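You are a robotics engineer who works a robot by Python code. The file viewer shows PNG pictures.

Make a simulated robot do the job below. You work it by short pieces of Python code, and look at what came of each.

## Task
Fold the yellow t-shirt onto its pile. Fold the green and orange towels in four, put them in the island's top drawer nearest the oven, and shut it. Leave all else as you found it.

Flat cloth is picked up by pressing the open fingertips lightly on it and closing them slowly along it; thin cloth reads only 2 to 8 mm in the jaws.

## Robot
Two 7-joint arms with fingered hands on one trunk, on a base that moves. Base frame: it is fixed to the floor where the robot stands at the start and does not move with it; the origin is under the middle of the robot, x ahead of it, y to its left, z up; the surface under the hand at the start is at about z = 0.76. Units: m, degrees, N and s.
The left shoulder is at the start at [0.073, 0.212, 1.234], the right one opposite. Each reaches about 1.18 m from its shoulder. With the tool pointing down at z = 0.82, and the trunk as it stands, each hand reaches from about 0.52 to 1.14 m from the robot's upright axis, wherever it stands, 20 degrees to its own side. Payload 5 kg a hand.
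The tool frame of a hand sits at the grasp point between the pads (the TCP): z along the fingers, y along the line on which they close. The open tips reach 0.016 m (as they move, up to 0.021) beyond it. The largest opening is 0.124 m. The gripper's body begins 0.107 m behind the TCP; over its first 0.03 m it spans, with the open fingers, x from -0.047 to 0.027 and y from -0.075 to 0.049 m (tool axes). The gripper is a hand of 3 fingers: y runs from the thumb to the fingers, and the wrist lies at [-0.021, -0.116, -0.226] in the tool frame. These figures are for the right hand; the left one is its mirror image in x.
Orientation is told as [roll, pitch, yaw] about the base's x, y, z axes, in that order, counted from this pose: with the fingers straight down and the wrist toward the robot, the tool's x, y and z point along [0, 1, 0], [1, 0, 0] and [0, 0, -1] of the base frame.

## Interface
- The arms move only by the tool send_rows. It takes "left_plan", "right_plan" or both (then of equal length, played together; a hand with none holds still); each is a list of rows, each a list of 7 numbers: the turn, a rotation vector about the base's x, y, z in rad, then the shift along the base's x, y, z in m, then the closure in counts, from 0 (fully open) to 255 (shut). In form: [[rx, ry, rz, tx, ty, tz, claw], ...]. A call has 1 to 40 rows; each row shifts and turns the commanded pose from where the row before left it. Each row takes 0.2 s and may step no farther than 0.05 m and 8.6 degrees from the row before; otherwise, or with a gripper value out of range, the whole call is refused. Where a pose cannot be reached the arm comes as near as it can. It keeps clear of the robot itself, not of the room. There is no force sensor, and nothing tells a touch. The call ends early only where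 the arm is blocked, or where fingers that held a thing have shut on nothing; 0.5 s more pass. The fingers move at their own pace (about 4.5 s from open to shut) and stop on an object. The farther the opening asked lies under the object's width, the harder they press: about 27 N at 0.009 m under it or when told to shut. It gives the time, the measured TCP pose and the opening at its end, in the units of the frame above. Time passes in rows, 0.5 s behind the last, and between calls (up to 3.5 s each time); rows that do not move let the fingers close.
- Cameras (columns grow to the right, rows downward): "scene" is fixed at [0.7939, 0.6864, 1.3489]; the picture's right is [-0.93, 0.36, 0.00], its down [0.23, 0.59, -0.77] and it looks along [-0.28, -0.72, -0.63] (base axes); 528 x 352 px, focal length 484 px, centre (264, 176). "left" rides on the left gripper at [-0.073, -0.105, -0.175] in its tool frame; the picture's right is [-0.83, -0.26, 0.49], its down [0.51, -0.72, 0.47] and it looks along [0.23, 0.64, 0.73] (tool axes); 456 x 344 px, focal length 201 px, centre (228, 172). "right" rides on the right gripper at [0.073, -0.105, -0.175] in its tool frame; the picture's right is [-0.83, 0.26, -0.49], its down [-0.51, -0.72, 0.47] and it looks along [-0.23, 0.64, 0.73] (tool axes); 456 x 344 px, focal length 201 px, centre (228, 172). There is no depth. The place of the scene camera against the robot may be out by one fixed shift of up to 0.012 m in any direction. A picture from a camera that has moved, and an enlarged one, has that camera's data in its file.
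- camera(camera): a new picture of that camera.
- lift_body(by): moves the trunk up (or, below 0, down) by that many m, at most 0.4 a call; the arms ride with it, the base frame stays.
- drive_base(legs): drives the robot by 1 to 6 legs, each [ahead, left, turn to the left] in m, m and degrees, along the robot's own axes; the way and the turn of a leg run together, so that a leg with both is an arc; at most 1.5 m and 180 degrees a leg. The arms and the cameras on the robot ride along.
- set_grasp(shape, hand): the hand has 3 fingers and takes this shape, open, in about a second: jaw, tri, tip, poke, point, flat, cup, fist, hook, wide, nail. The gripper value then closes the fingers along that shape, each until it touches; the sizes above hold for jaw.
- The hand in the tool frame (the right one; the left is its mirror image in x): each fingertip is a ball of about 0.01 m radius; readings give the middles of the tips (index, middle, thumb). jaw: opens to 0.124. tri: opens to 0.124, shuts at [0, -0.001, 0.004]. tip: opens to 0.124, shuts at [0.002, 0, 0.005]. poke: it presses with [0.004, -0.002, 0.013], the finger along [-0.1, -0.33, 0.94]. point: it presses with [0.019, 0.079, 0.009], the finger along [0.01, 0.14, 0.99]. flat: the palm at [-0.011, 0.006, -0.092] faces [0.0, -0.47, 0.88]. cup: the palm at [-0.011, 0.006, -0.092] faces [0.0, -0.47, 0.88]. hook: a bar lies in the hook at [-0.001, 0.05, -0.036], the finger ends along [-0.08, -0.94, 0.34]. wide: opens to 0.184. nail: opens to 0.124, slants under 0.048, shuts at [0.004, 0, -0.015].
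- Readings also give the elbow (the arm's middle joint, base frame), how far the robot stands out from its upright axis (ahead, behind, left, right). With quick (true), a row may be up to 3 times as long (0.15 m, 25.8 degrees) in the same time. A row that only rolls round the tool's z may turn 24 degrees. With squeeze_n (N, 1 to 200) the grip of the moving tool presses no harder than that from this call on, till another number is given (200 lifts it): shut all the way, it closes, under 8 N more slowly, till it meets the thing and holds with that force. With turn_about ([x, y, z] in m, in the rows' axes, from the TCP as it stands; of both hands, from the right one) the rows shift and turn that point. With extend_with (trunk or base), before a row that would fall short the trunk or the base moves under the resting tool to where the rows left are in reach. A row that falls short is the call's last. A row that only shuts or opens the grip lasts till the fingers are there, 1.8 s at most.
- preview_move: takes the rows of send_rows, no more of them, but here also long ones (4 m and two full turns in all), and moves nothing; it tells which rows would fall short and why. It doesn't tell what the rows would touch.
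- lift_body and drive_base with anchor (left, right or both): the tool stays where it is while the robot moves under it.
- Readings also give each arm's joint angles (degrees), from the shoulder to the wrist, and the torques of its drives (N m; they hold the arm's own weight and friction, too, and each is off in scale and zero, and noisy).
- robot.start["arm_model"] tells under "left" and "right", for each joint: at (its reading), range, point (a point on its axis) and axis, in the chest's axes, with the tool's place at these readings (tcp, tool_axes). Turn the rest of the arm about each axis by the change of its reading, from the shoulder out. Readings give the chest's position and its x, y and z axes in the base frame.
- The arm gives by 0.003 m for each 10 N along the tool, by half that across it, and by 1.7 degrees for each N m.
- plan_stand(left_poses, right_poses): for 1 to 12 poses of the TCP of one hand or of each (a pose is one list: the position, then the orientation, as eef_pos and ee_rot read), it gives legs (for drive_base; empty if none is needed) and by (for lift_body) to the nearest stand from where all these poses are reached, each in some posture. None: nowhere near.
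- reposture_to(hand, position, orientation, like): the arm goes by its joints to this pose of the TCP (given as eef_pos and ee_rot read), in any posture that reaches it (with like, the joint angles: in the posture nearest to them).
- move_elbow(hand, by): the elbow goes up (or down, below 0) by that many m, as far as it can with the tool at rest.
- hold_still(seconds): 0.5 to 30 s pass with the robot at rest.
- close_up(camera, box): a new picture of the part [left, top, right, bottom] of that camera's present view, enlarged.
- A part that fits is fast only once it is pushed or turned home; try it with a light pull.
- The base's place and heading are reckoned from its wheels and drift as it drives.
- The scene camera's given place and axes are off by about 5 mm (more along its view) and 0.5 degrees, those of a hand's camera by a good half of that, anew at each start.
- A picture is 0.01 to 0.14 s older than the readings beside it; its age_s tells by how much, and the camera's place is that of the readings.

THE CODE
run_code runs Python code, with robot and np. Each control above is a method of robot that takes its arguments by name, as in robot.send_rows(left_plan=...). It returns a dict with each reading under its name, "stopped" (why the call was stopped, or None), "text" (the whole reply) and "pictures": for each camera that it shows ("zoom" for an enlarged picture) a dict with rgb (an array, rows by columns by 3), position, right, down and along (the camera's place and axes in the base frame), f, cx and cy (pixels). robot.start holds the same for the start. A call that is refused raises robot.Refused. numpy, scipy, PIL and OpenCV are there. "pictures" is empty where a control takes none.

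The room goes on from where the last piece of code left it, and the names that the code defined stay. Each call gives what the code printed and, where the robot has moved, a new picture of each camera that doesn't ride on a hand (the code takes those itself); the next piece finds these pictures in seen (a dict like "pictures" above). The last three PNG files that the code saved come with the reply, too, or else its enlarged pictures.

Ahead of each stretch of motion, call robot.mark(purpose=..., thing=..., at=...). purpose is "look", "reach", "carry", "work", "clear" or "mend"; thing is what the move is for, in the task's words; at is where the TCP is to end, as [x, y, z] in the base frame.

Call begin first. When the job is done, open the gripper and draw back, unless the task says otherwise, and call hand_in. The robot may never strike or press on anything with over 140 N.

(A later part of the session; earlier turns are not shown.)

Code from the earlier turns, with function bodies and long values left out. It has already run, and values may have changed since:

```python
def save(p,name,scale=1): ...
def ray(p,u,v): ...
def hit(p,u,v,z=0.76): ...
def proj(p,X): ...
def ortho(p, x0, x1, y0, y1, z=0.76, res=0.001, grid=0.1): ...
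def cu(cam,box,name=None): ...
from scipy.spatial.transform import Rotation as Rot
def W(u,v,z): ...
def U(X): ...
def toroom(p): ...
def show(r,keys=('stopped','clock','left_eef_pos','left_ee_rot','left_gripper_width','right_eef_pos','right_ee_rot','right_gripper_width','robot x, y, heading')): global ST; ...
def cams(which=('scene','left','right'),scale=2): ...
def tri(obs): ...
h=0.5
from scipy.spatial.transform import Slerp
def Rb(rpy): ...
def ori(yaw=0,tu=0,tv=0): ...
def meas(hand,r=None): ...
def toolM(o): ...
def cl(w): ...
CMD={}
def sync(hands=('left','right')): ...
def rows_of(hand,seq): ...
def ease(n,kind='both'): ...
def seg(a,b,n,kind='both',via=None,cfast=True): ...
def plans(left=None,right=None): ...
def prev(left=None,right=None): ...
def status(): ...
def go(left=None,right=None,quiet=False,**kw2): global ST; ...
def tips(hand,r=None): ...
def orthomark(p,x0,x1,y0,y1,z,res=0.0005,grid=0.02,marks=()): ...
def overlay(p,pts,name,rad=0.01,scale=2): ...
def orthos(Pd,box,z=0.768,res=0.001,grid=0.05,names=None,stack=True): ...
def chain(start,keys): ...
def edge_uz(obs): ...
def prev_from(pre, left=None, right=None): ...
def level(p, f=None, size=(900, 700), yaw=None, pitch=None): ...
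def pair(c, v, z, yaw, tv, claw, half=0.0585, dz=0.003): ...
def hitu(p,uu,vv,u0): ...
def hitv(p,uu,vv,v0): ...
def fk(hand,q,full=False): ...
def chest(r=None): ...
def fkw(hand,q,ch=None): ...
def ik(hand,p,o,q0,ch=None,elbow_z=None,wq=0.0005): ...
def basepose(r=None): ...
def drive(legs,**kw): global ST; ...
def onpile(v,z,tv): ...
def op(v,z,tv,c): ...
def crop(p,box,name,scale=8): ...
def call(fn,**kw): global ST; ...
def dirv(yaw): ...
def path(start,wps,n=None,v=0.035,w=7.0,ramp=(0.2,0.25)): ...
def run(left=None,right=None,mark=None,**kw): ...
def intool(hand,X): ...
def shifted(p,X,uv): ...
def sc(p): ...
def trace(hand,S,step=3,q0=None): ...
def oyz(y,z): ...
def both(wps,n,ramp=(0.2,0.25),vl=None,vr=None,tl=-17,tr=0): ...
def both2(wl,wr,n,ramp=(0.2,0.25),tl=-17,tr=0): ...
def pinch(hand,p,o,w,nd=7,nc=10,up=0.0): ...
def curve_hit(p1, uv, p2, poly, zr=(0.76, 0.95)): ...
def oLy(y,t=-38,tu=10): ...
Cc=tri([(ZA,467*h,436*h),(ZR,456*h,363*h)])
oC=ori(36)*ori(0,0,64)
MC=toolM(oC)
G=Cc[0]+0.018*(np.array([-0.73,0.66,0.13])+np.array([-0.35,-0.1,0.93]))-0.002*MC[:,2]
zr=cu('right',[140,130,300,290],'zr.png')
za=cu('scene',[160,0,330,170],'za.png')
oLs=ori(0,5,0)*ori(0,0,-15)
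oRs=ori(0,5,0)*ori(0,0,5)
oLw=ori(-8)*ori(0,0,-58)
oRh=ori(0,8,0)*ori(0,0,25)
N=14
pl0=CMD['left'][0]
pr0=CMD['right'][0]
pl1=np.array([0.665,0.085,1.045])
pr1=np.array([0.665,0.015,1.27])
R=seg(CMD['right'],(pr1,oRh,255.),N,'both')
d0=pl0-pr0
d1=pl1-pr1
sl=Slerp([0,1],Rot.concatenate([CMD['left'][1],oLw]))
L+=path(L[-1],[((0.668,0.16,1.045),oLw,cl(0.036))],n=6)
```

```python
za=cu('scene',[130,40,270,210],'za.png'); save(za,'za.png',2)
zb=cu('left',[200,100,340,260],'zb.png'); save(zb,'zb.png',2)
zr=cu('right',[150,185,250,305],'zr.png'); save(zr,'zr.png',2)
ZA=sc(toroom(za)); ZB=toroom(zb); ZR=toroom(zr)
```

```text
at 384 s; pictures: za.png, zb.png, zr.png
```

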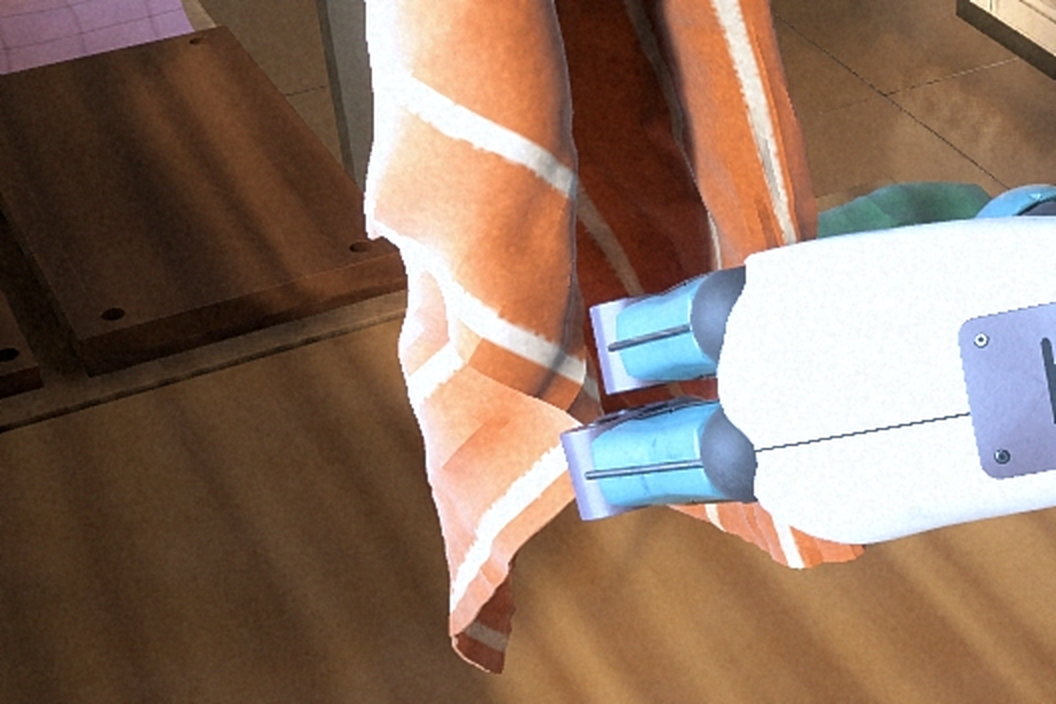

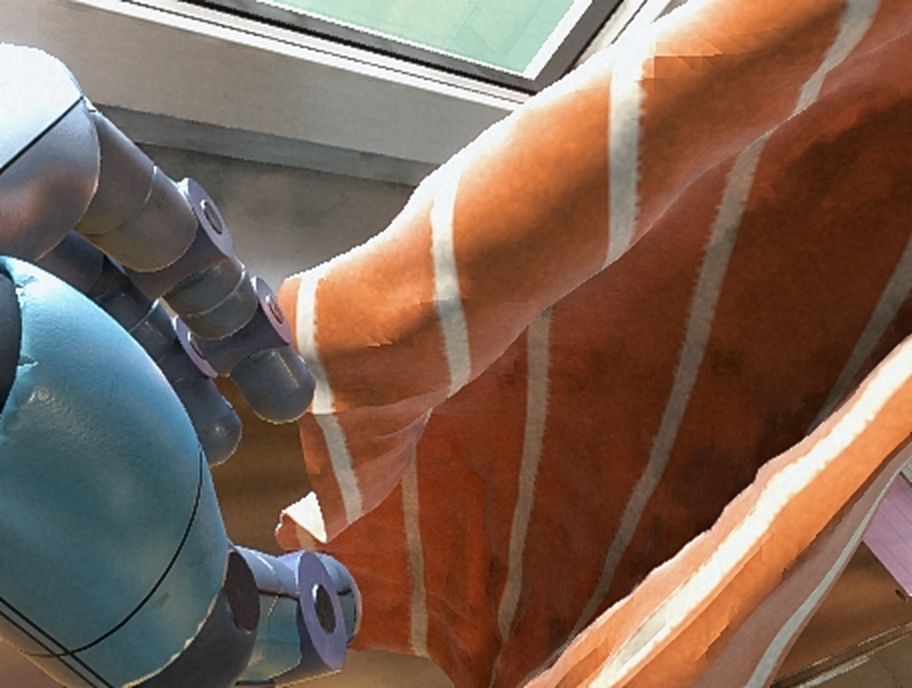

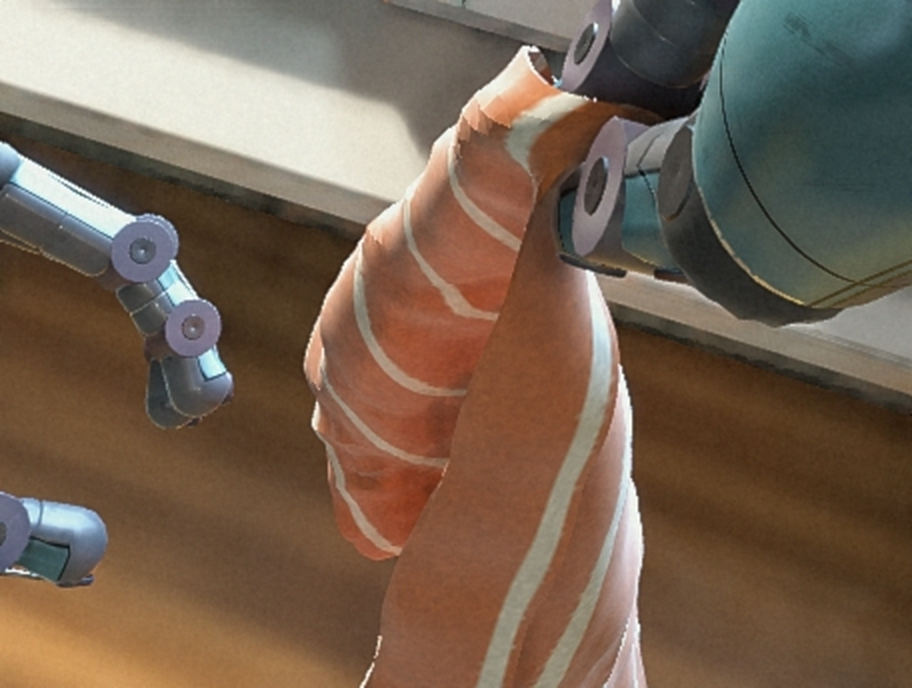

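```python
s1=[(372,222),(410,245),(440,275),(470,312),(520,340),(560,360),(585,372)]
for uv in [(308,275),(305,330),(318,400),(340,470),(352,515)]: print('s1 L',curve_hit(ZB,uv,ZA,s1,(0.9,1.1)))
for uv in [(317,410),(330,455),(350,505),(395,550)]: print('s1 R',curve_hit(ZR,uv,ZA,s1,(0.9,1.1)))
d=ray(ZA,368*h,238*h); o=ZA['position']
for z in (1.04,1.03,1.02,1.01,1.0,0.99): X=o+d*(z-o[2])/d[2]; print(X.round(3),np.linalg.norm(X-meas('right')[0]).round(3))
print('B',tri([(ZA,500*h,672*h),(ZB,279*h,535*h)]))
```

```text
s1 L (array([0.7415, 0.1144, 1.0495]), np.float64(0.3))
s1 L (array([0.7284, 0.1151, 1.0375]), np.float64(0.5))
s1 L (array([0.7131, 0.1074, 1.0205]), np.float64(0.1))
s1 L (array([0.6988, 0.0924, 0.9995]), np.float64(5.7))
s1 L (array([0.6903, 0.0807, 0.9825]), np.float64(17.1))
s1 R (array([0.7098, 0.1095, 1.018 ]), np.float64(0.4))
s1 R (array([0.7003, 0.1005, 1.0075]), np.float64(5.4))
s1 R (array([0.6901, 0.0885, 0.9965]), np.float64(13.3))
s1 R (array([0.6849, 0.0689, 0.9835]), np.float64(8.8))
[0.748 0.046 1.04 ] 0.246
[0.743 0.029 1.03 ] 0.252
[0.738 0.012 1.02 ] 0.26
[ 0.733 -0.005  1.01 ] 0.269
[ 0.728 -0.022  1.   ] 0.279
[ 0.724 -0.039  0.99 ] 0.291
B (array([0.73126362, 0.04884408, 0.87591367]), [[-11.4, -17.2], [-12.0, 9.8]])
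at 384 s; pictures: none, as the robot has not moved
```

```python
def oRy(y,t=25,tu=8): return ori(y)*ori(0,tu,0)*ori(0,0,t)
R=path(CMD['right'],[((0.66,0.005,1.27),oRy(70),255.),((0.655,-0.005,1.265),oRy(135,22,5),255.)],n=26,ramp=(0.2,0.3))
oLw2=ori(-35)*ori(0,0,-62)
L=path(CMD['left'],[((0.665,0.17,1.05),ori(-20)*ori(0,0,-60),cl(0.036)),((0.66,0.14,1.06),oLw2,cl(0.036))],n=26)
q=trace('left',L,9); q=trace('right',R,6)
ok=run(L,R,mark=('mend','orange towel',(0.66,0.14,1.06)))
if ok:
    robot.hold_still(seconds=1.5)
    P=cams(['scene','left','right'])
```

```text
0 [0.668 0.161 1.045] q [ 95.  42. -66.  88. 114. -43.  23.] err 0.0 0.0 elbow [0.17 0.54 1.1 ] wrist [0.58 0.38 1.15]
9 [0.666 0.17  1.049] q [ 94.  38. -62.  79. 123. -56.  10.] err 0.0 0.0 elbow [0.2  0.52 1.09] wrist [0.62 0.4  1.14]
18 [0.662 0.157 1.056] q [ 95.  32. -61.  70. 128. -68.   2.] err 0.0 0.0 elbow [0.23 0.49 1.09] wrist [0.66 0.4  1.15]
25 [0.66 0.14 1.06] q [ 96.  28. -61.  66. 130. -74.  -1.] err 0.0 0.0 elbow [0.25 0.47 1.1 ] wrist [0.69 0.38 1.15]
0 [0.665 0.015 1.27 ] q [143.  53. -95. 113.  71. -65.  86.] err 0.0 0.0 elbow [ 0.38 -0.52  1.37] wrist [ 0.53 -0.1   1.45]
6 [0.663 0.01  1.27 ] q [135.  56. -88. 103.  99. -54.  39.] err 0.0 0.0 elbow [ 0.39 -0.53  1.33] wrist [ 0.6  -0.16  1.45]
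12 [0.66  0.005 1.27 ] q [125.  47. -76.  82. 128. -73. -12.] err 0.0 0.0 elbow [ 0.43 -0.47  1.29] wrist [ 0.72 -0.17  1.45]
18 [ 6.570e-01 -1.000e-03  1.268e+00] q [ 125.   32.  -74.   61.  136. -104.  -44.] err 0.0 0.0 elbow [ 0.48 -0.35  1.3 ] wrist [ 0.8  -0.09  1.45]
24 [ 0.655 -0.005  1.265] q [ 137.   24. -103.   51.  153. -115.  -72.] err 0.0 0.0 elbow [ 0.47 -0.29  1.38] wrist [ 0.82 -0.03  1.46]
25 [ 0.655 -0.005  1.265] q [ 140.   23. -109.   50.  157. -115.  -76.] err 0.0 0.0 elbow [ 0.47 -0.28  1.4 ] wrist [ 0.82 -0.03  1.46]
left_plan 26 max step 0.003 1.3
right_plan 26 max step 0.001 6.4
every row is in reach
left fingertips at the last pose, as now bent (base frame): [[0.654, 0.213, 1.065], [0.658, 0.224, 1.044], [0.606, 0.244, 1.058]]
right fingertips at the last pose, as now bent (base frame): [[0.64, 0.086, 1.262], [0.654, 0.102, 1.255], [0.656, 0.086, 1.259]]
left uvz [0.6599 0.1397 1.0592] err mm [-0.1 -0.3 -0.8] rot err [0.1 0.  0.1] w 0.0372 
   q [96.8, 28.5, -61.8, 66.1, 129.8, -73.2, -1.2] tq [51.1, 6.93, 18.34, 3.5, 1.57, 0.45, 0.19] 
   tips [[-0.0087, 0.0281, 0.0053], [0.0153, 0.0276, 0.0047], [0.0004, -0.0292, 0.0034]] elbow [0.254 0.469 1.098]
right uvz [ 0.6553 -0.0041  1.2643] err mm [ 0.3  0.9 -0.7] rot err [ 0.1 -0.1 -0.2] w 0.0 
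   q [139.5, 23.0, -108.4, 50.2, 156.0, -114.9, -75.7] tq [58.32, -4.09, 10.76, -7.54, 1.54, -0.11, 0.01] 
   tips [[0.0078, 0.0041, 0.0052], [-0.0147, 0.0061, 0.0055], [-0.0037, -0.0075, 0.0043]] elbow [ 0.465 -0.281  1.396]
stopped None clock 389.8 chest [-0.057 -0.04   1.245]
at 392 s; pictures: scene, scene.png, left.png, right.png
```

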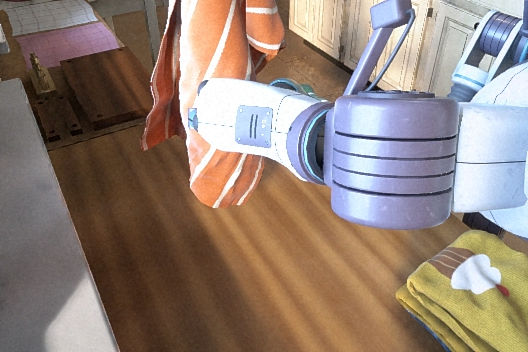

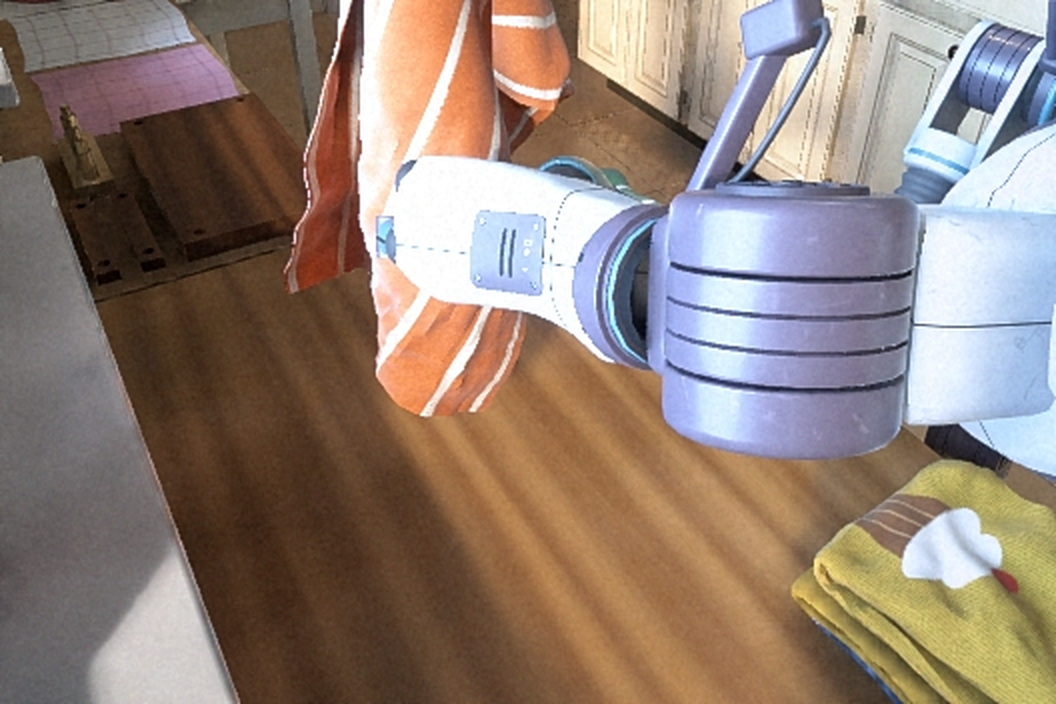

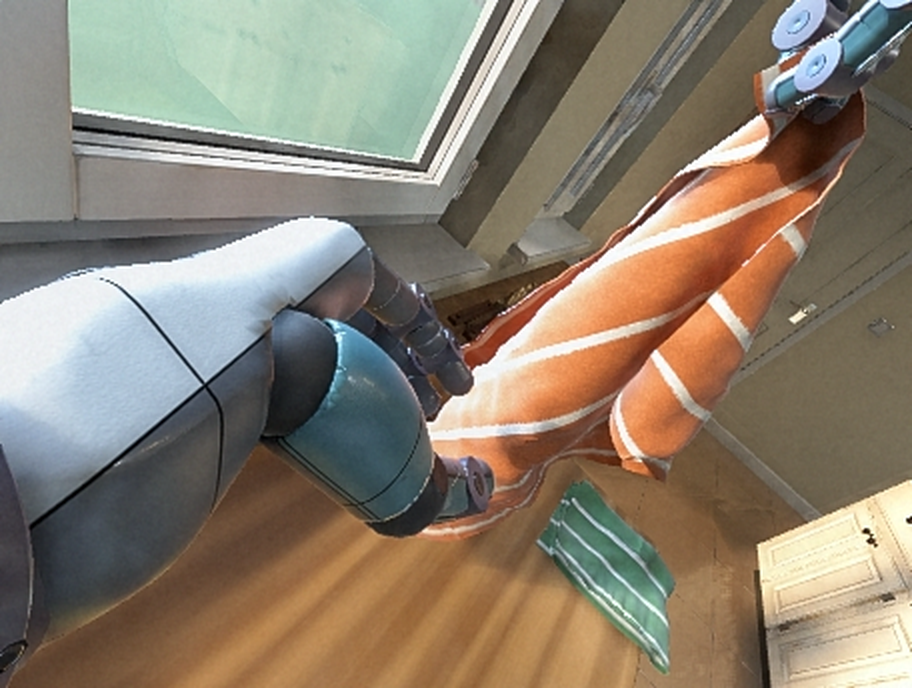

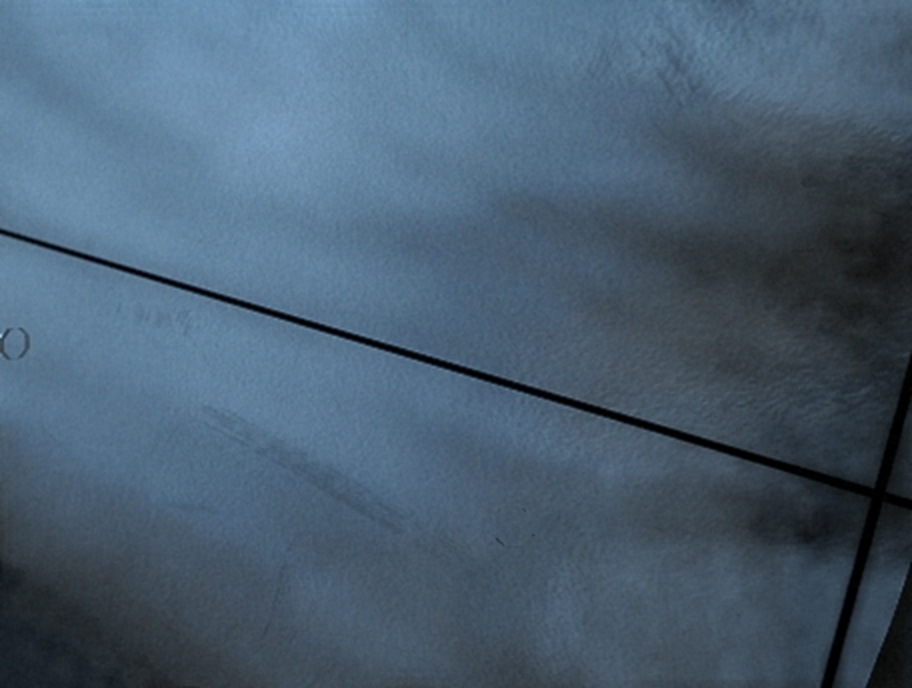

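```python
za=cu('scene',[215,0,305,90],'za.png'); save(za,'za.png',2)
zb=cu('left',[270,120,400,260],'zb.png'); save(zb,'zb.png',2)
ZA=sc(toroom(za)); ZB=toroom(zb)
```

```text
at 392 s; pictures: za.png, zb.png
```

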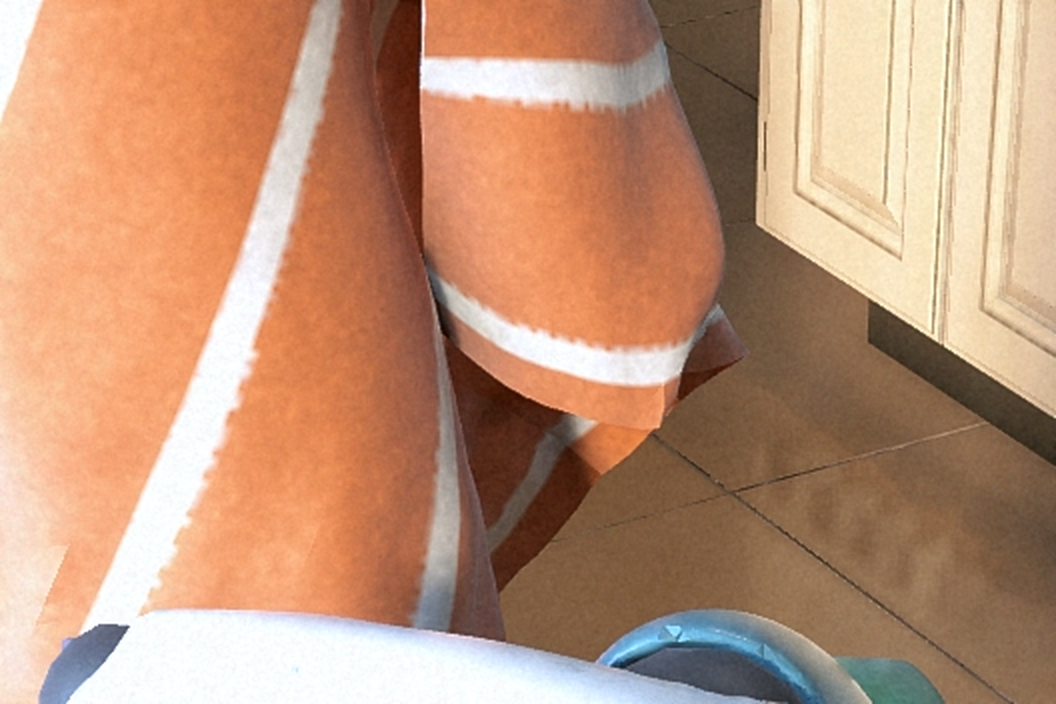

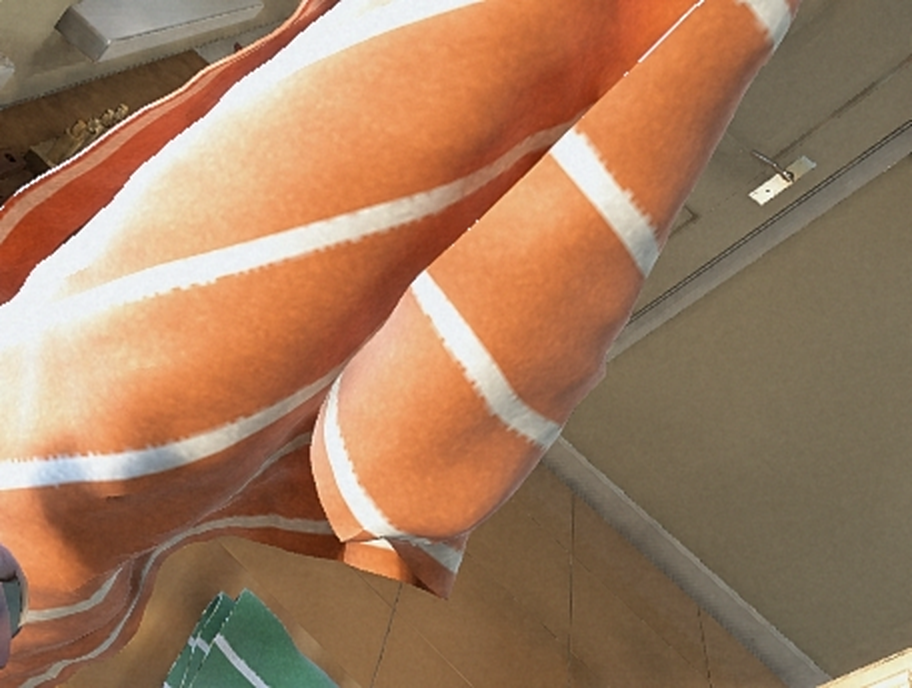

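```python
print('s2 at edge',tri([(ZA,421*h,77*h),(ZB,420*h,280*h)]))
print('long edge kink',tri([(ZA,660*h,428*h),(ZB,343*h,541*h)]))
print('long edge far',tri([(ZA,746*h,355*h),(ZB,447*h,600*h)]))
print('s1 kink',tri([(ZA,680*h,365*h),(ZB,385*h,530*h)]))
s1=[(428,268),(460,303),(520,340),(580,362),(640,368),(685,358)]
for uv in [(337,385),(331,420),(337,460),(358,500)]: print('s1',curve_hit(ZB,uv,ZA,s1,(0.95,1.15)))
le=[(440,330),(480,370),(530,398),(600,420),(660,428)]
for uv in [(318,420),(310,455),(320,500)]: print('long edge',curve_hit(ZB,uv,ZA,le,(0.95,1.15)))
s2=[(421,77),(520,80),(610,86),(665,65)]
for uv in [(450,330),(500,400),(545,432)]: print('s2',curve_hit(ZB,uv,ZA,s2,(0.95,1.15)))
b=[(440,330),(445,400),(447,480),(432,620)]
for uv in [(320,388),(250,425),(170,460),(80,468)]: print('body stripe',curve_hit(ZB,uv,ZA,b,(0.9,1.15)))
b=[(328,0),(290,150),(240,310),(180,470),(120,620)]
for uv in [(430,200),(300,240),(150,285)]: print('body stripe2',curve_hit(ZB,uv,ZA,b,(0.9,1.2)))
```

```text
s2 at edge (array([0.60616028, 0.00713141, 1.11489364]), [[1.4, -12.0], [-6.6, 3.2]])
long edge kink (array([0.56088782, 0.00894742, 1.04057441]), [[-1.6, -6.0], [-2.5, 2.6]])
long edge far (array([ 0.51211701, -0.03956737,  1.02511472]), [[-1.2, -6.1], [-2.6, 2.3]])
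s1 kink (array([0.55665889, 0.00864289, 1.05252555]), [[-1.4, -8.1], [-3.7, 3.1]])
s1 (array([ 0.5937, -0.0178,  1.068 ]), np.float64(6.1))
s1 (array([ 0.5862, -0.0189,  1.057 ]), np.float64(0.2))
s1 (array([ 0.5754, -0.0178,  1.0485]), np.float64(0.1))
s1 (array([ 0.5574, -0.0337,  1.035 ]), np.float64(0.1))
long edge (array([ 0.5878, -0.0247,  1.051 ]), np.float64(2.6))
long edge (array([ 0.5819, -0.0176,  1.043 ]), np.float64(0.2))
long edge (array([ 0.5693, -0.0146,  1.035 ]), np.float64(0.1))
s2 (array([0.6035, 0.0817, 1.1375]), np.float64(3.7))
s2 (array([0.5736, 0.031 , 1.1165]), np.float64(5.4))
s2 (array([ 0.5498, -0.0071,  1.1055]), np.float64(21.1))
body stripe (array([ 0.5979, -0.0071,  1.068 ]), np.float64(24.2))
body stripe (array([0.6054, 0.0104, 1.0505]), np.float64(0.4))
body stripe (array([0.6147, 0.0241, 1.029 ]), np.float64(0.1))
body stripe (array([0.6337, 0.0699, 1.0355]), np.float64(33.5))
body stripe2 (array([0.6191, 0.0039, 1.136 ]), np.float64(35.0))
body stripe2 (array([0.6357, 0.0162, 1.1075]), np.float64(0.1))
body stripe2 (array([0.6571, 0.0209, 1.067 ]), np.float64(0.4))
at 392 s; pictures: none, as the robot has not moved
```

```python
oT=ori(-25)*ori(0,0,-70); MT=toolM(oT)
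F=np.array([0.620,-0.008,1.128]); T1=F-0.035*MT[:,1]-0.004*MT[:,2]
L=path(CMD['left'],[(T1+[0.012,0.06,0.0],oT,cl(0.05)),(T1+[0.003,0.028,0],oT,cl(0.05))],n=9)
q=trace('left',L,9)
ok=run(L,None,mark=('mend','orange towel',T1))
za=cu('scene',[190,0,320,100],'za.png'); save(za,'za.png',2)
zb=cu('left',[170,110,350,290],'zb.png'); save(zb,'zb.png',2); ZB2=toroom(zb)
```

```text
0 [0.655 0.137 1.068] q [ 97.  29. -62.  68. 130. -72.   0.] err 0.0 0.0 elbow [0.25 0.47 1.1 ] wrist [0.68 0.38 1.15]
8 [0.593 0.038 1.129] q [ 95.  36. -63.  93. 127. -50.  22.] err 0.0 0.0 elbow [0.21 0.51 1.09] wrist [0.58 0.29 1.19]
left_plan 9 max step 0.021 2.6
every row is in reach
left fingertips at the last pose, as now bent (base frame): [[0.606, 0.107, 1.135], [0.607, 0.116, 1.113], [0.552, 0.129, 1.127]]
left uvz [0.5926 0.0383 1.1283] err mm [-0.2  0.1 -1.1] rot err [-0.1  0.2 -0.2] w 0.0503 
   q [94.6, 35.5, -62.9, 92.8, 127.0, -49.8, 21.7] tq [45.43, 6.26, 20.96, 2.34, 1.0, 0.89, 0.18] 
   tips [[-0.009, 0.0343, 0.005], [0.016, 0.0339, 0.0054], [0.0003, -0.0363, 0.0035]] elbow [0.211 0.511 1.093]
right uvz [ 0.6553 -0.004   1.264 ] err mm [ 0.3  1.  -1. ] rot err [ 0.1 -0.2 -0.2] w 0.0 
   q [139.5, 23.1, -108.2, 50.3, 155.9, -114.9, -75.6] tq [60.2, -2.56, 10.53, -6.97, 1.66, -0.1, 0.15] 
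   tips [[0.0078, 0.0041, 0.0052], [-0.0147, 0.0061, 0.0055], [-0.0037, -0.0075, 0.0043]] elbow [ 0.465 -0.281  1.396]
stopped None clock 394.7 chest [-0.056 -0.04   1.245]
at 395 s; pictures: scene, za.png, zb.png
```

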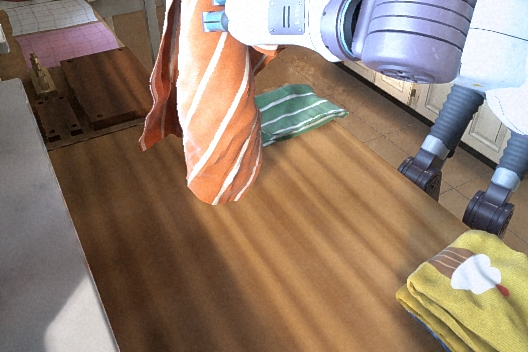

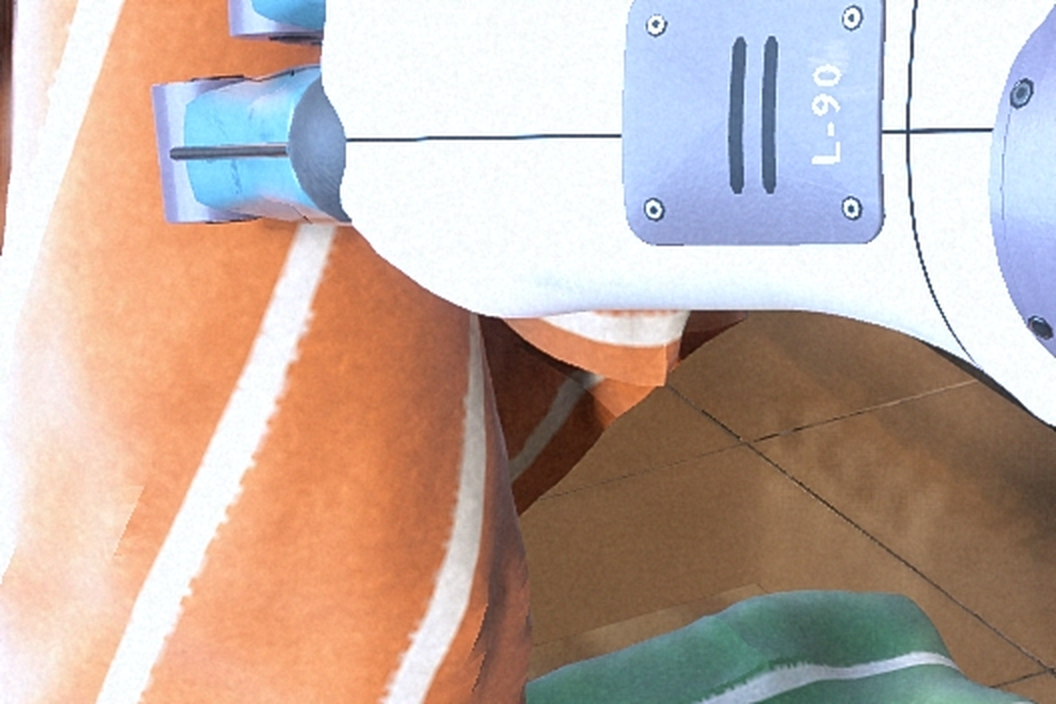

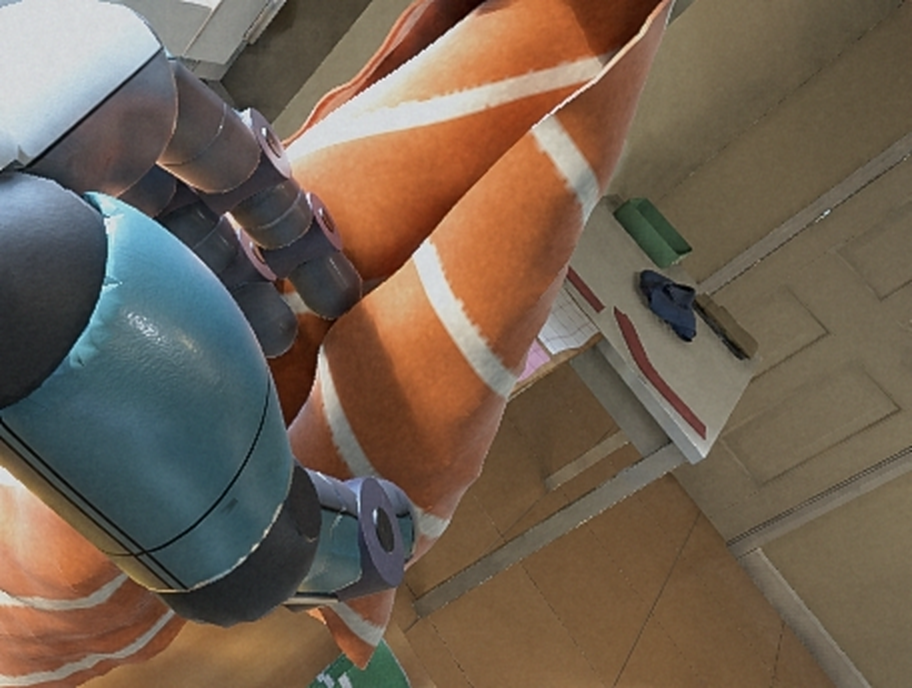

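```python
print('s2',tri([(ZB,420*h,280*h),(ZB2,322*h,350*h)]))
print('s3',tri([(ZB,562*h,143*h),(ZB2,421*h,249*h)]))
print('s4',tri([(toroom(P['left']),785*h,229*h),(ZB2,541*h,124*h)]))
print('far',tri([(ZB,447*h,600*h),(ZB2,363*h,670*h)]))
print([t.round(3) for t in tips('left')])
```

```text
s2 (array([0.607579  , 0.02225185, 1.12372491]), [[0.1, -1.2], [-0.2, 1.0]])
s3 (array([0.6100152 , 0.0209752 , 1.17001066]), [[0.1, -0.4], [-0.1, 0.3]])
s4 (array([0.61266618, 0.02022448, 1.2169408 ]), [[-0.0, 0.1], [0.1, -0.2]])
far (array([ 0.52328801, -0.00702736,  1.04386883]), [[0.9, 3.1], [0.1, -3.0]])
[array([0.62 , 0.017, 1.135]), array([0.623, 0.024, 1.111]), array([0.558, 0.051, 1.127])]
at 395 s; pictures: none, as the robot has not moved
```

```python
p0=CMD['left'][0]
L=path(CMD['left'],[(p0+[0.0,-0.016,0.003],oT,cl(0.05)),(p0+[-0.018,-0.020,0.0],oT,cl(0.05)),(p0+[-0.026,-0.012,-0.036],oT,cl(0.04))],n=12,v=0.01)
ok=run(L,None,mark=('mend','orange towel',L[-1][0]))
za=cu('scene',[190,0,320,100],'za.png'); save(za,'za.png',2)
zb=cu('left',[170,110,350,290],'zb.png'); save(zb,'zb.png',2); ZB3=toroom(zb)
```

```text
left_plan 12 max step 0.007 0.0
every row is in reach
left fingertips at the last pose, as now bent (base frame): [[0.588, 0.09, 1.099], [0.59, 0.098, 1.076], [0.522, 0.115, 1.091]]
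left uvz [0.5664 0.0262 1.092 ] err mm [-0.5  0.  -1.4] rot err [-0.1  0.2 -0.2] w 0.0386 
   q [91.1, 37.1, -63.9, 97.1, 125.3, -46.6, 21.3] tq [44.36, 7.72, 20.91, 3.18, 1.02, 0.99, 0.22] 
   tips [[-0.0095, 0.0297, 0.0047], [0.0155, 0.0296, 0.0052], [0.0007, -0.0311, 0.0044]] elbow [0.193 0.518 1.073]
right uvz [ 0.6554 -0.0042  1.264 ] err mm [ 0.4  0.8 -1. ] rot err [ 0.1 -0.2 -0.2] w 0.0 
   q [139.4, 23.1, -108.3, 50.4, 155.9, -114.8, -75.6] tq [60.32, -3.7, 10.03, -6.22, 1.62, -0.1, 0.03] 
   tips [[0.0078, 0.0041, 0.0052], [-0.0147, 0.0061, 0.0055], [-0.0037, -0.0075, 0.0043]] elbow [ 0.465 -0.281  1.396]
stopped None clock 400.0 chest [-0.056 -0.04   1.246]
at 401 s; pictures: scene, za.png, zb.png
```

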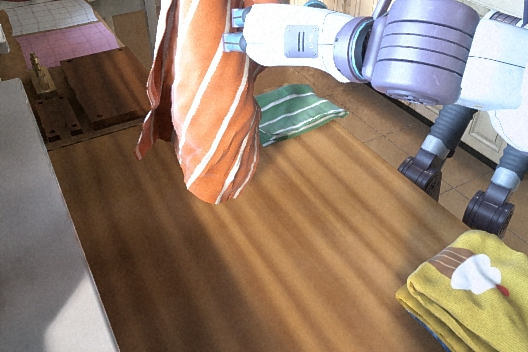

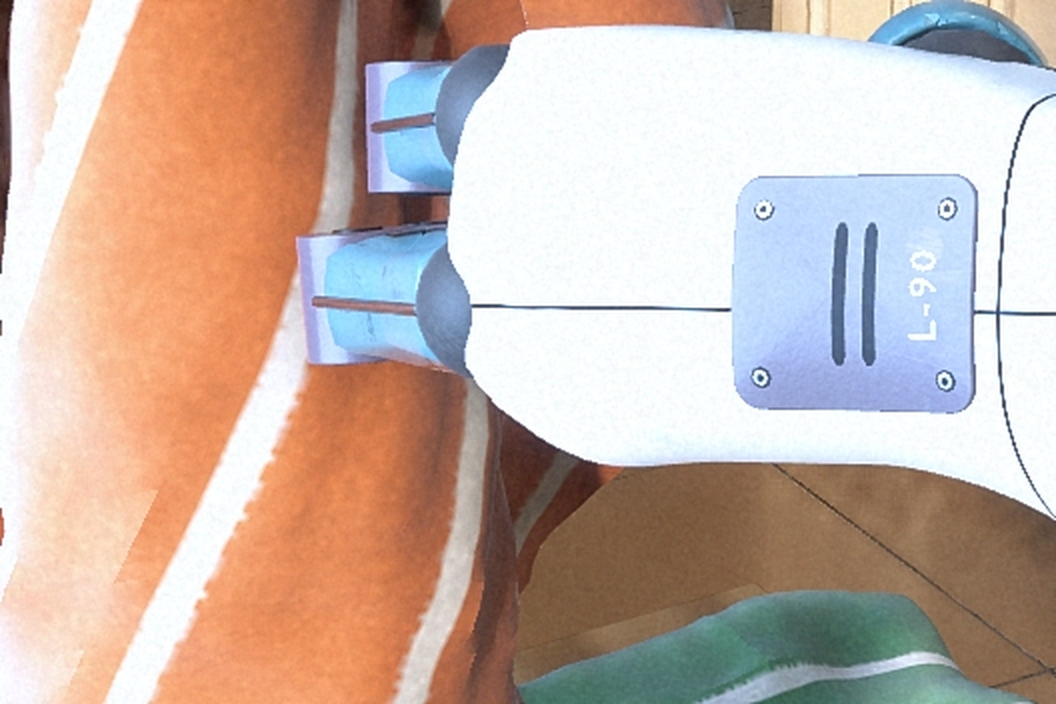

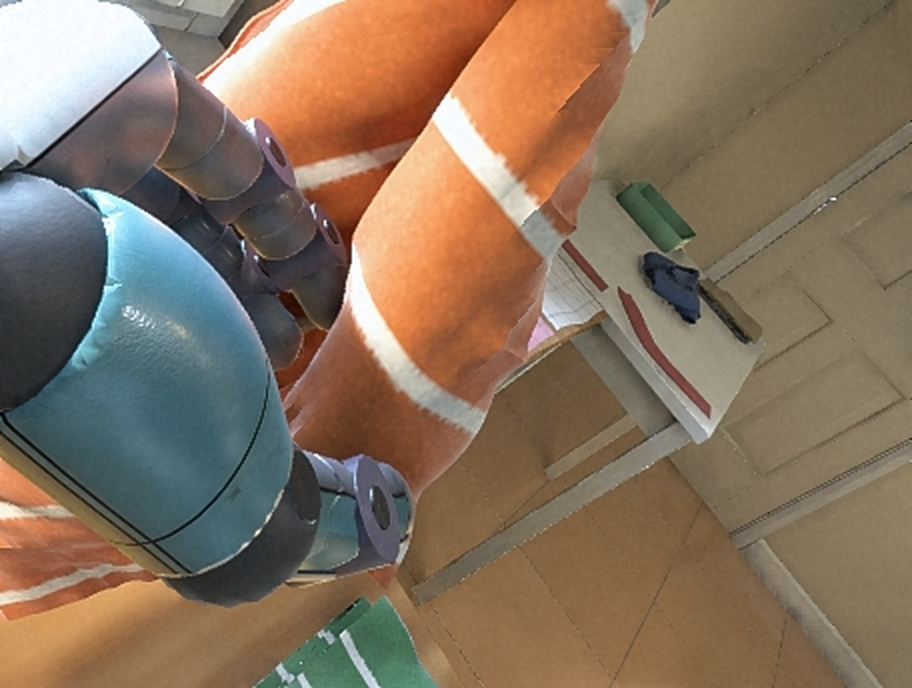

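```python
p0=CMD['left'][0]+[0,-0.001,-0.008]
L=seg(CMD['left'],(p0,oT,cl(0.034)),3,'lin')
L+=seg(L[-1],(p0,oT,255.),7,'lin',cfast=False)+[(p0,oT,255.)]
L+=path(L[-1],[(p0+[0.0,0.06,0.01],oT,255.)],n=6)
ok=run(L,None,mark=('reach','orange towel',p0))
za=cu('scene',[190,0,320,100],'za.png'); save(za,'za.png',2)
zb=cu('left',[170,110,350,290],'zb.png'); save(zb,'zb.png',2); ZB3=toroom(zb)
```

```text
left_plan 17 max step 0.012 0.0
every row is in reach
left fingertips at the last pose, as now bent (base frame): [[0.575, 0.15, 1.101], [0.576, 0.158, 1.078], [0.518, 0.171, 1.093]]
left uvz [0.5666 0.0852 1.0941] err mm [-0.2 -0.  -1.3] rot err [-0.1  0.3 -0.2] w 0.0073 
   q [90.0, 40.5, -60.8, 95.0, 129.0, -51.7, 17.2] tq [43.84, 8.69, 20.44, 2.61, 1.23, 0.62, 0.15] 
   tips [[-0.0083, 0.0139, 0.005], [0.0157, 0.0086, 0.0036], [-0.0008, -0.0056, 0.0008]] elbow [0.169 0.536 1.074]
right uvz [ 0.6556 -0.0042  1.2638] err mm [ 0.6  0.8 -1.2] rot err [ 0.1 -0.2 -0.3] w 0.0 
   q [139.5, 23.1, -108.2, 50.4, 155.9, -114.8, -75.6] tq [60.24, -3.69, 10.48, -7.67, 1.76, -0.23, 0.06] 
   tips [[0.0078, 0.0041, 0.0052], [-0.0147, 0.0061, 0.0055], [-0.0037, -0.0075, 0.0043]] elbow [ 0.466 -0.282  1.396]
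stopped None clock 408.1 chest [-0.056 -0.04   1.245]
at 409 s; pictures: scene, za.png, zb.png
```

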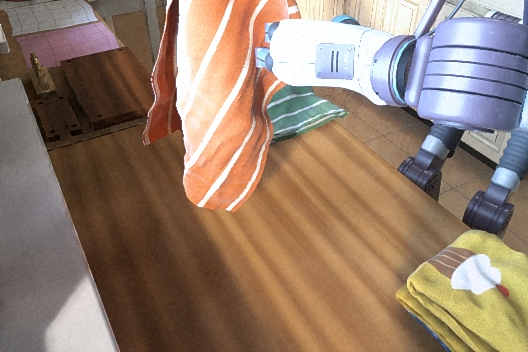

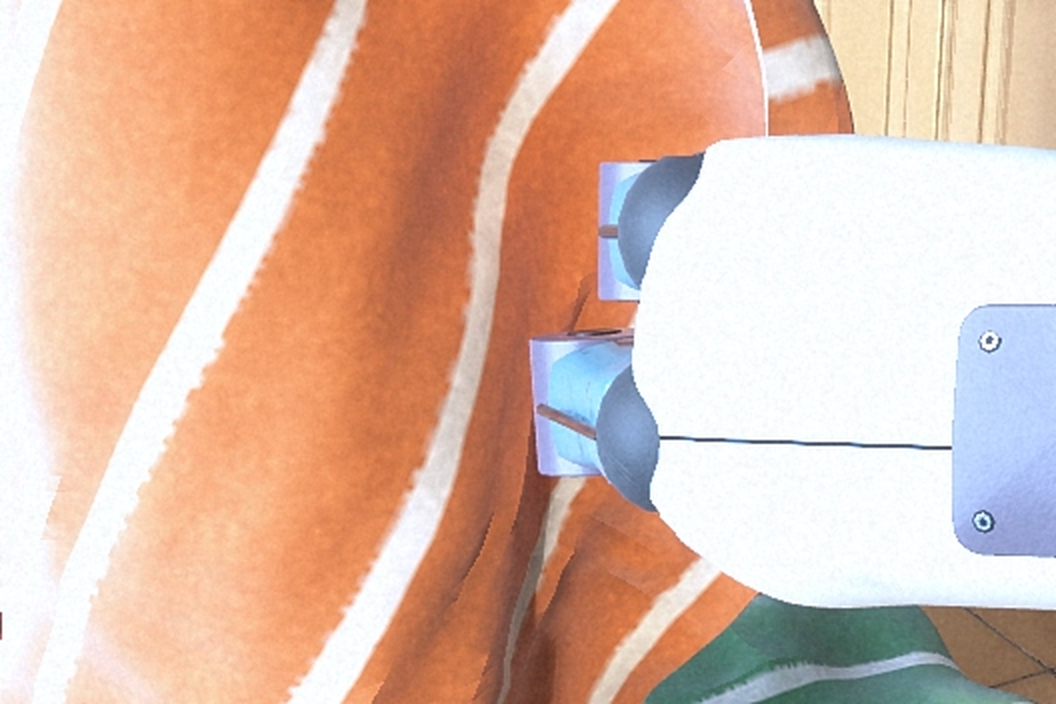

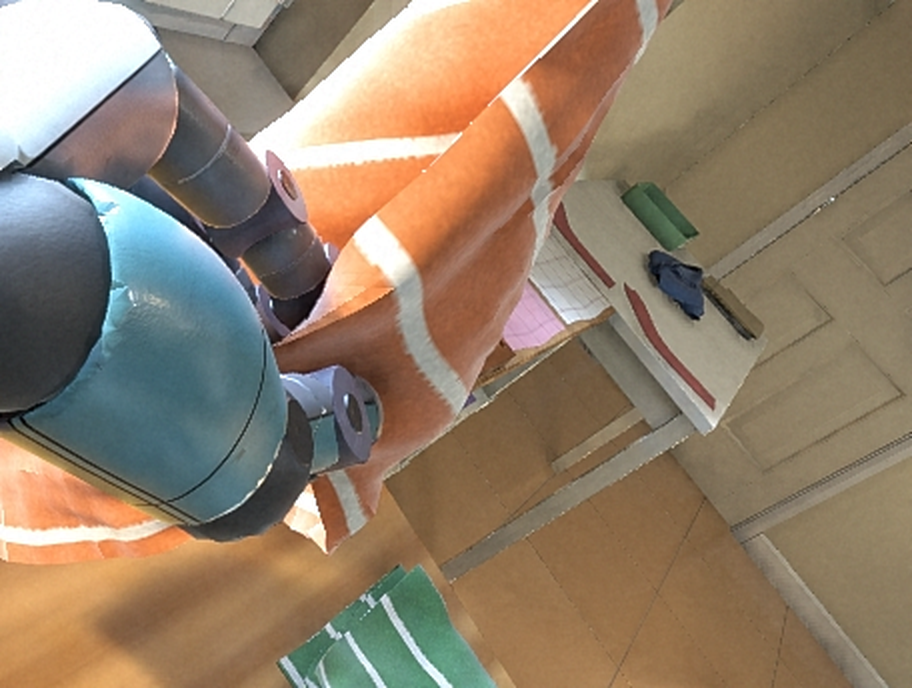

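```python
oLs=ori(0,4,0)*ori(0,0,-3); oRs=ori(0,4,0)*ori(0,0,2)
N=26
pl0=CMD['left'][0]; pr0=CMD['right'][0]; pl1=np.array([0.735,0.152,1.18]); pr1=np.array([0.735,-0.085,1.20])
R=path(CMD['right'],[((0.68,-0.03,1.25),oRy(70,18,6),255.),(pr1,oRs,255.)],n=N,ramp=(0.2,0.3))
d0=pl0-pr0; d1=pl1-pr1; sl=Slerp([0,1],Rot.concatenate([CMD['left'][1],oLs])); L=[]
for i,t in enumerate(ease(N,'both')):
    t=min(t,1); d=d0*(1-t)+d1*t; d*=((np.linalg.norm(d0)*(1-t)+np.linalg.norm(d1)*t))/np.linalg.norm(d)
    L.append((R[i][0]+d,sl(t),255.))
q=trace('left',L,8); q=trace('right',R,8)
ok=run(L,R,mark=('work','orange towel',(0.735,0.034,1.19)))
robot.hold_still(seconds=1.0)
P=cams(['scene','left','right'])
```

```text
0 [0.568 0.089 1.096] q [ 91.  41. -61.  96. 128. -51.  18.] err 0.0 0.0 elbow [0.17 0.54 1.08] wrist [0.55 0.33 1.16]
8 [0.601 0.132 1.115] q [103.  44. -68.  97. 111. -53.  29.] err 0.0 0.0 elbow [0.17 0.56 1.16] wrist [0.55 0.34 1.25]
16 [0.672 0.164 1.159] q [119.  39. -77.  93.  88. -61.  42.] err 0.0 0.0 elbow [0.22 0.53 1.25] wrist [0.57 0.28 1.36]
24 [0.732 0.153 1.178] q [127.  29. -85.  88.  72. -69.  49.] err 0.0 0.0 elbow [0.27 0.47 1.31] wrist [0.6  0.19 1.39]
25 [0.735 0.152 1.18 ] q [127.  28. -85.  87.  71. -69.  49.] err 0.0 0.0 elbow [0.27 0.47 1.31] wrist [0.6  0.19 1.4 ]
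0 [ 0.655 -0.005  1.265] q [ 140.   24. -108.   51.  156. -114.  -74.] err 0.0 0.0 elbow [ 0.46 -0.29  1.4 ] wrist [ 0.82 -0.03  1.46]
8 [ 0.671 -0.021  1.256] q [ 147.   41. -114.   73.  155.  -76.  -44.] err 0.0 0.0 elbow [ 0.42 -0.43  1.41] wrist [ 0.76 -0.16  1.45]
16 [ 0.702 -0.052  1.232] q [ 170.   45. -140.   97.  126.  -39.   13.] err 0.0 0.0 elbow [ 0.33 -0.49  1.5 ] wrist [ 0.64 -0.18  1.44]
24 [ 0.733 -0.083  1.202] q [ 170.   40. -140.  103.   86.  -53.   73.] err 0.0 0.0 elbow [ 0.34 -0.45  1.52] wrist [ 0.6  -0.12  1.42]
25 [ 0.735 -0.085  1.2  ] q [ 170.   39. -141.  103.   85.  -53.   75.] err 0.0 0.0 elbow [ 0.34 -0.45  1.52] wrist [ 0.6  -0.11  1.42]
left_plan 26 max step 0.012 3.6
right_plan 26 max step 0.009 6.6
every row is in reach
left fingertips at the last pose, as now bent (base frame): [[0.72, 0.25, 1.176], [0.712, 0.272, 1.176], [0.7, 0.254, 1.177]]
right fingertips at the last pose, as now bent (base frame): [[0.743, 0.031, 1.195], [0.749, 0.009, 1.194], [0.733, 0.018, 1.195]]
left uvz [0.7355 0.1522 1.1783] err mm [ 0.5  0.2 -1.7] rot err [-0.2 -0.   0.1] w 0.0066 
   q [128.2, 28.3, -86.4, 87.3, 71.2, -68.3, 49.4] tq [49.47, 3.49, 21.55, -4.26, -0.95, 0.98, 0.37] 
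   tips [[-0.0069, 0.0131, 0.004], [0.0157, 0.0086, 0.0036], [-0.0008, -0.0056, 0.0008]] elbow [0.271 0.469 1.319]
right uvz [ 0.7358 -0.0847  1.1998] err mm [ 0.8  0.3 -0.2] rot err [-0.3  0.  -0. ] w 0.0 
   q [151.7, 49.2, -113.6, 103.1, 74.1, -70.8, 71.5] tq [45.82, -8.86, 15.48, -8.51, -1.4, 0.56, 0.11] 
   tips [[0.0078, 0.0041, 0.0052], [-0.0146, 0.0028, 0.004], [-0.0023, -0.0081, 0.0036]] elbow [ 0.381 -0.495  1.414]
stopped None clock 418.4 chest [-0.056 -0.04   1.245]
at 420 s; pictures: scene, scene.png, left.png, right.png
```

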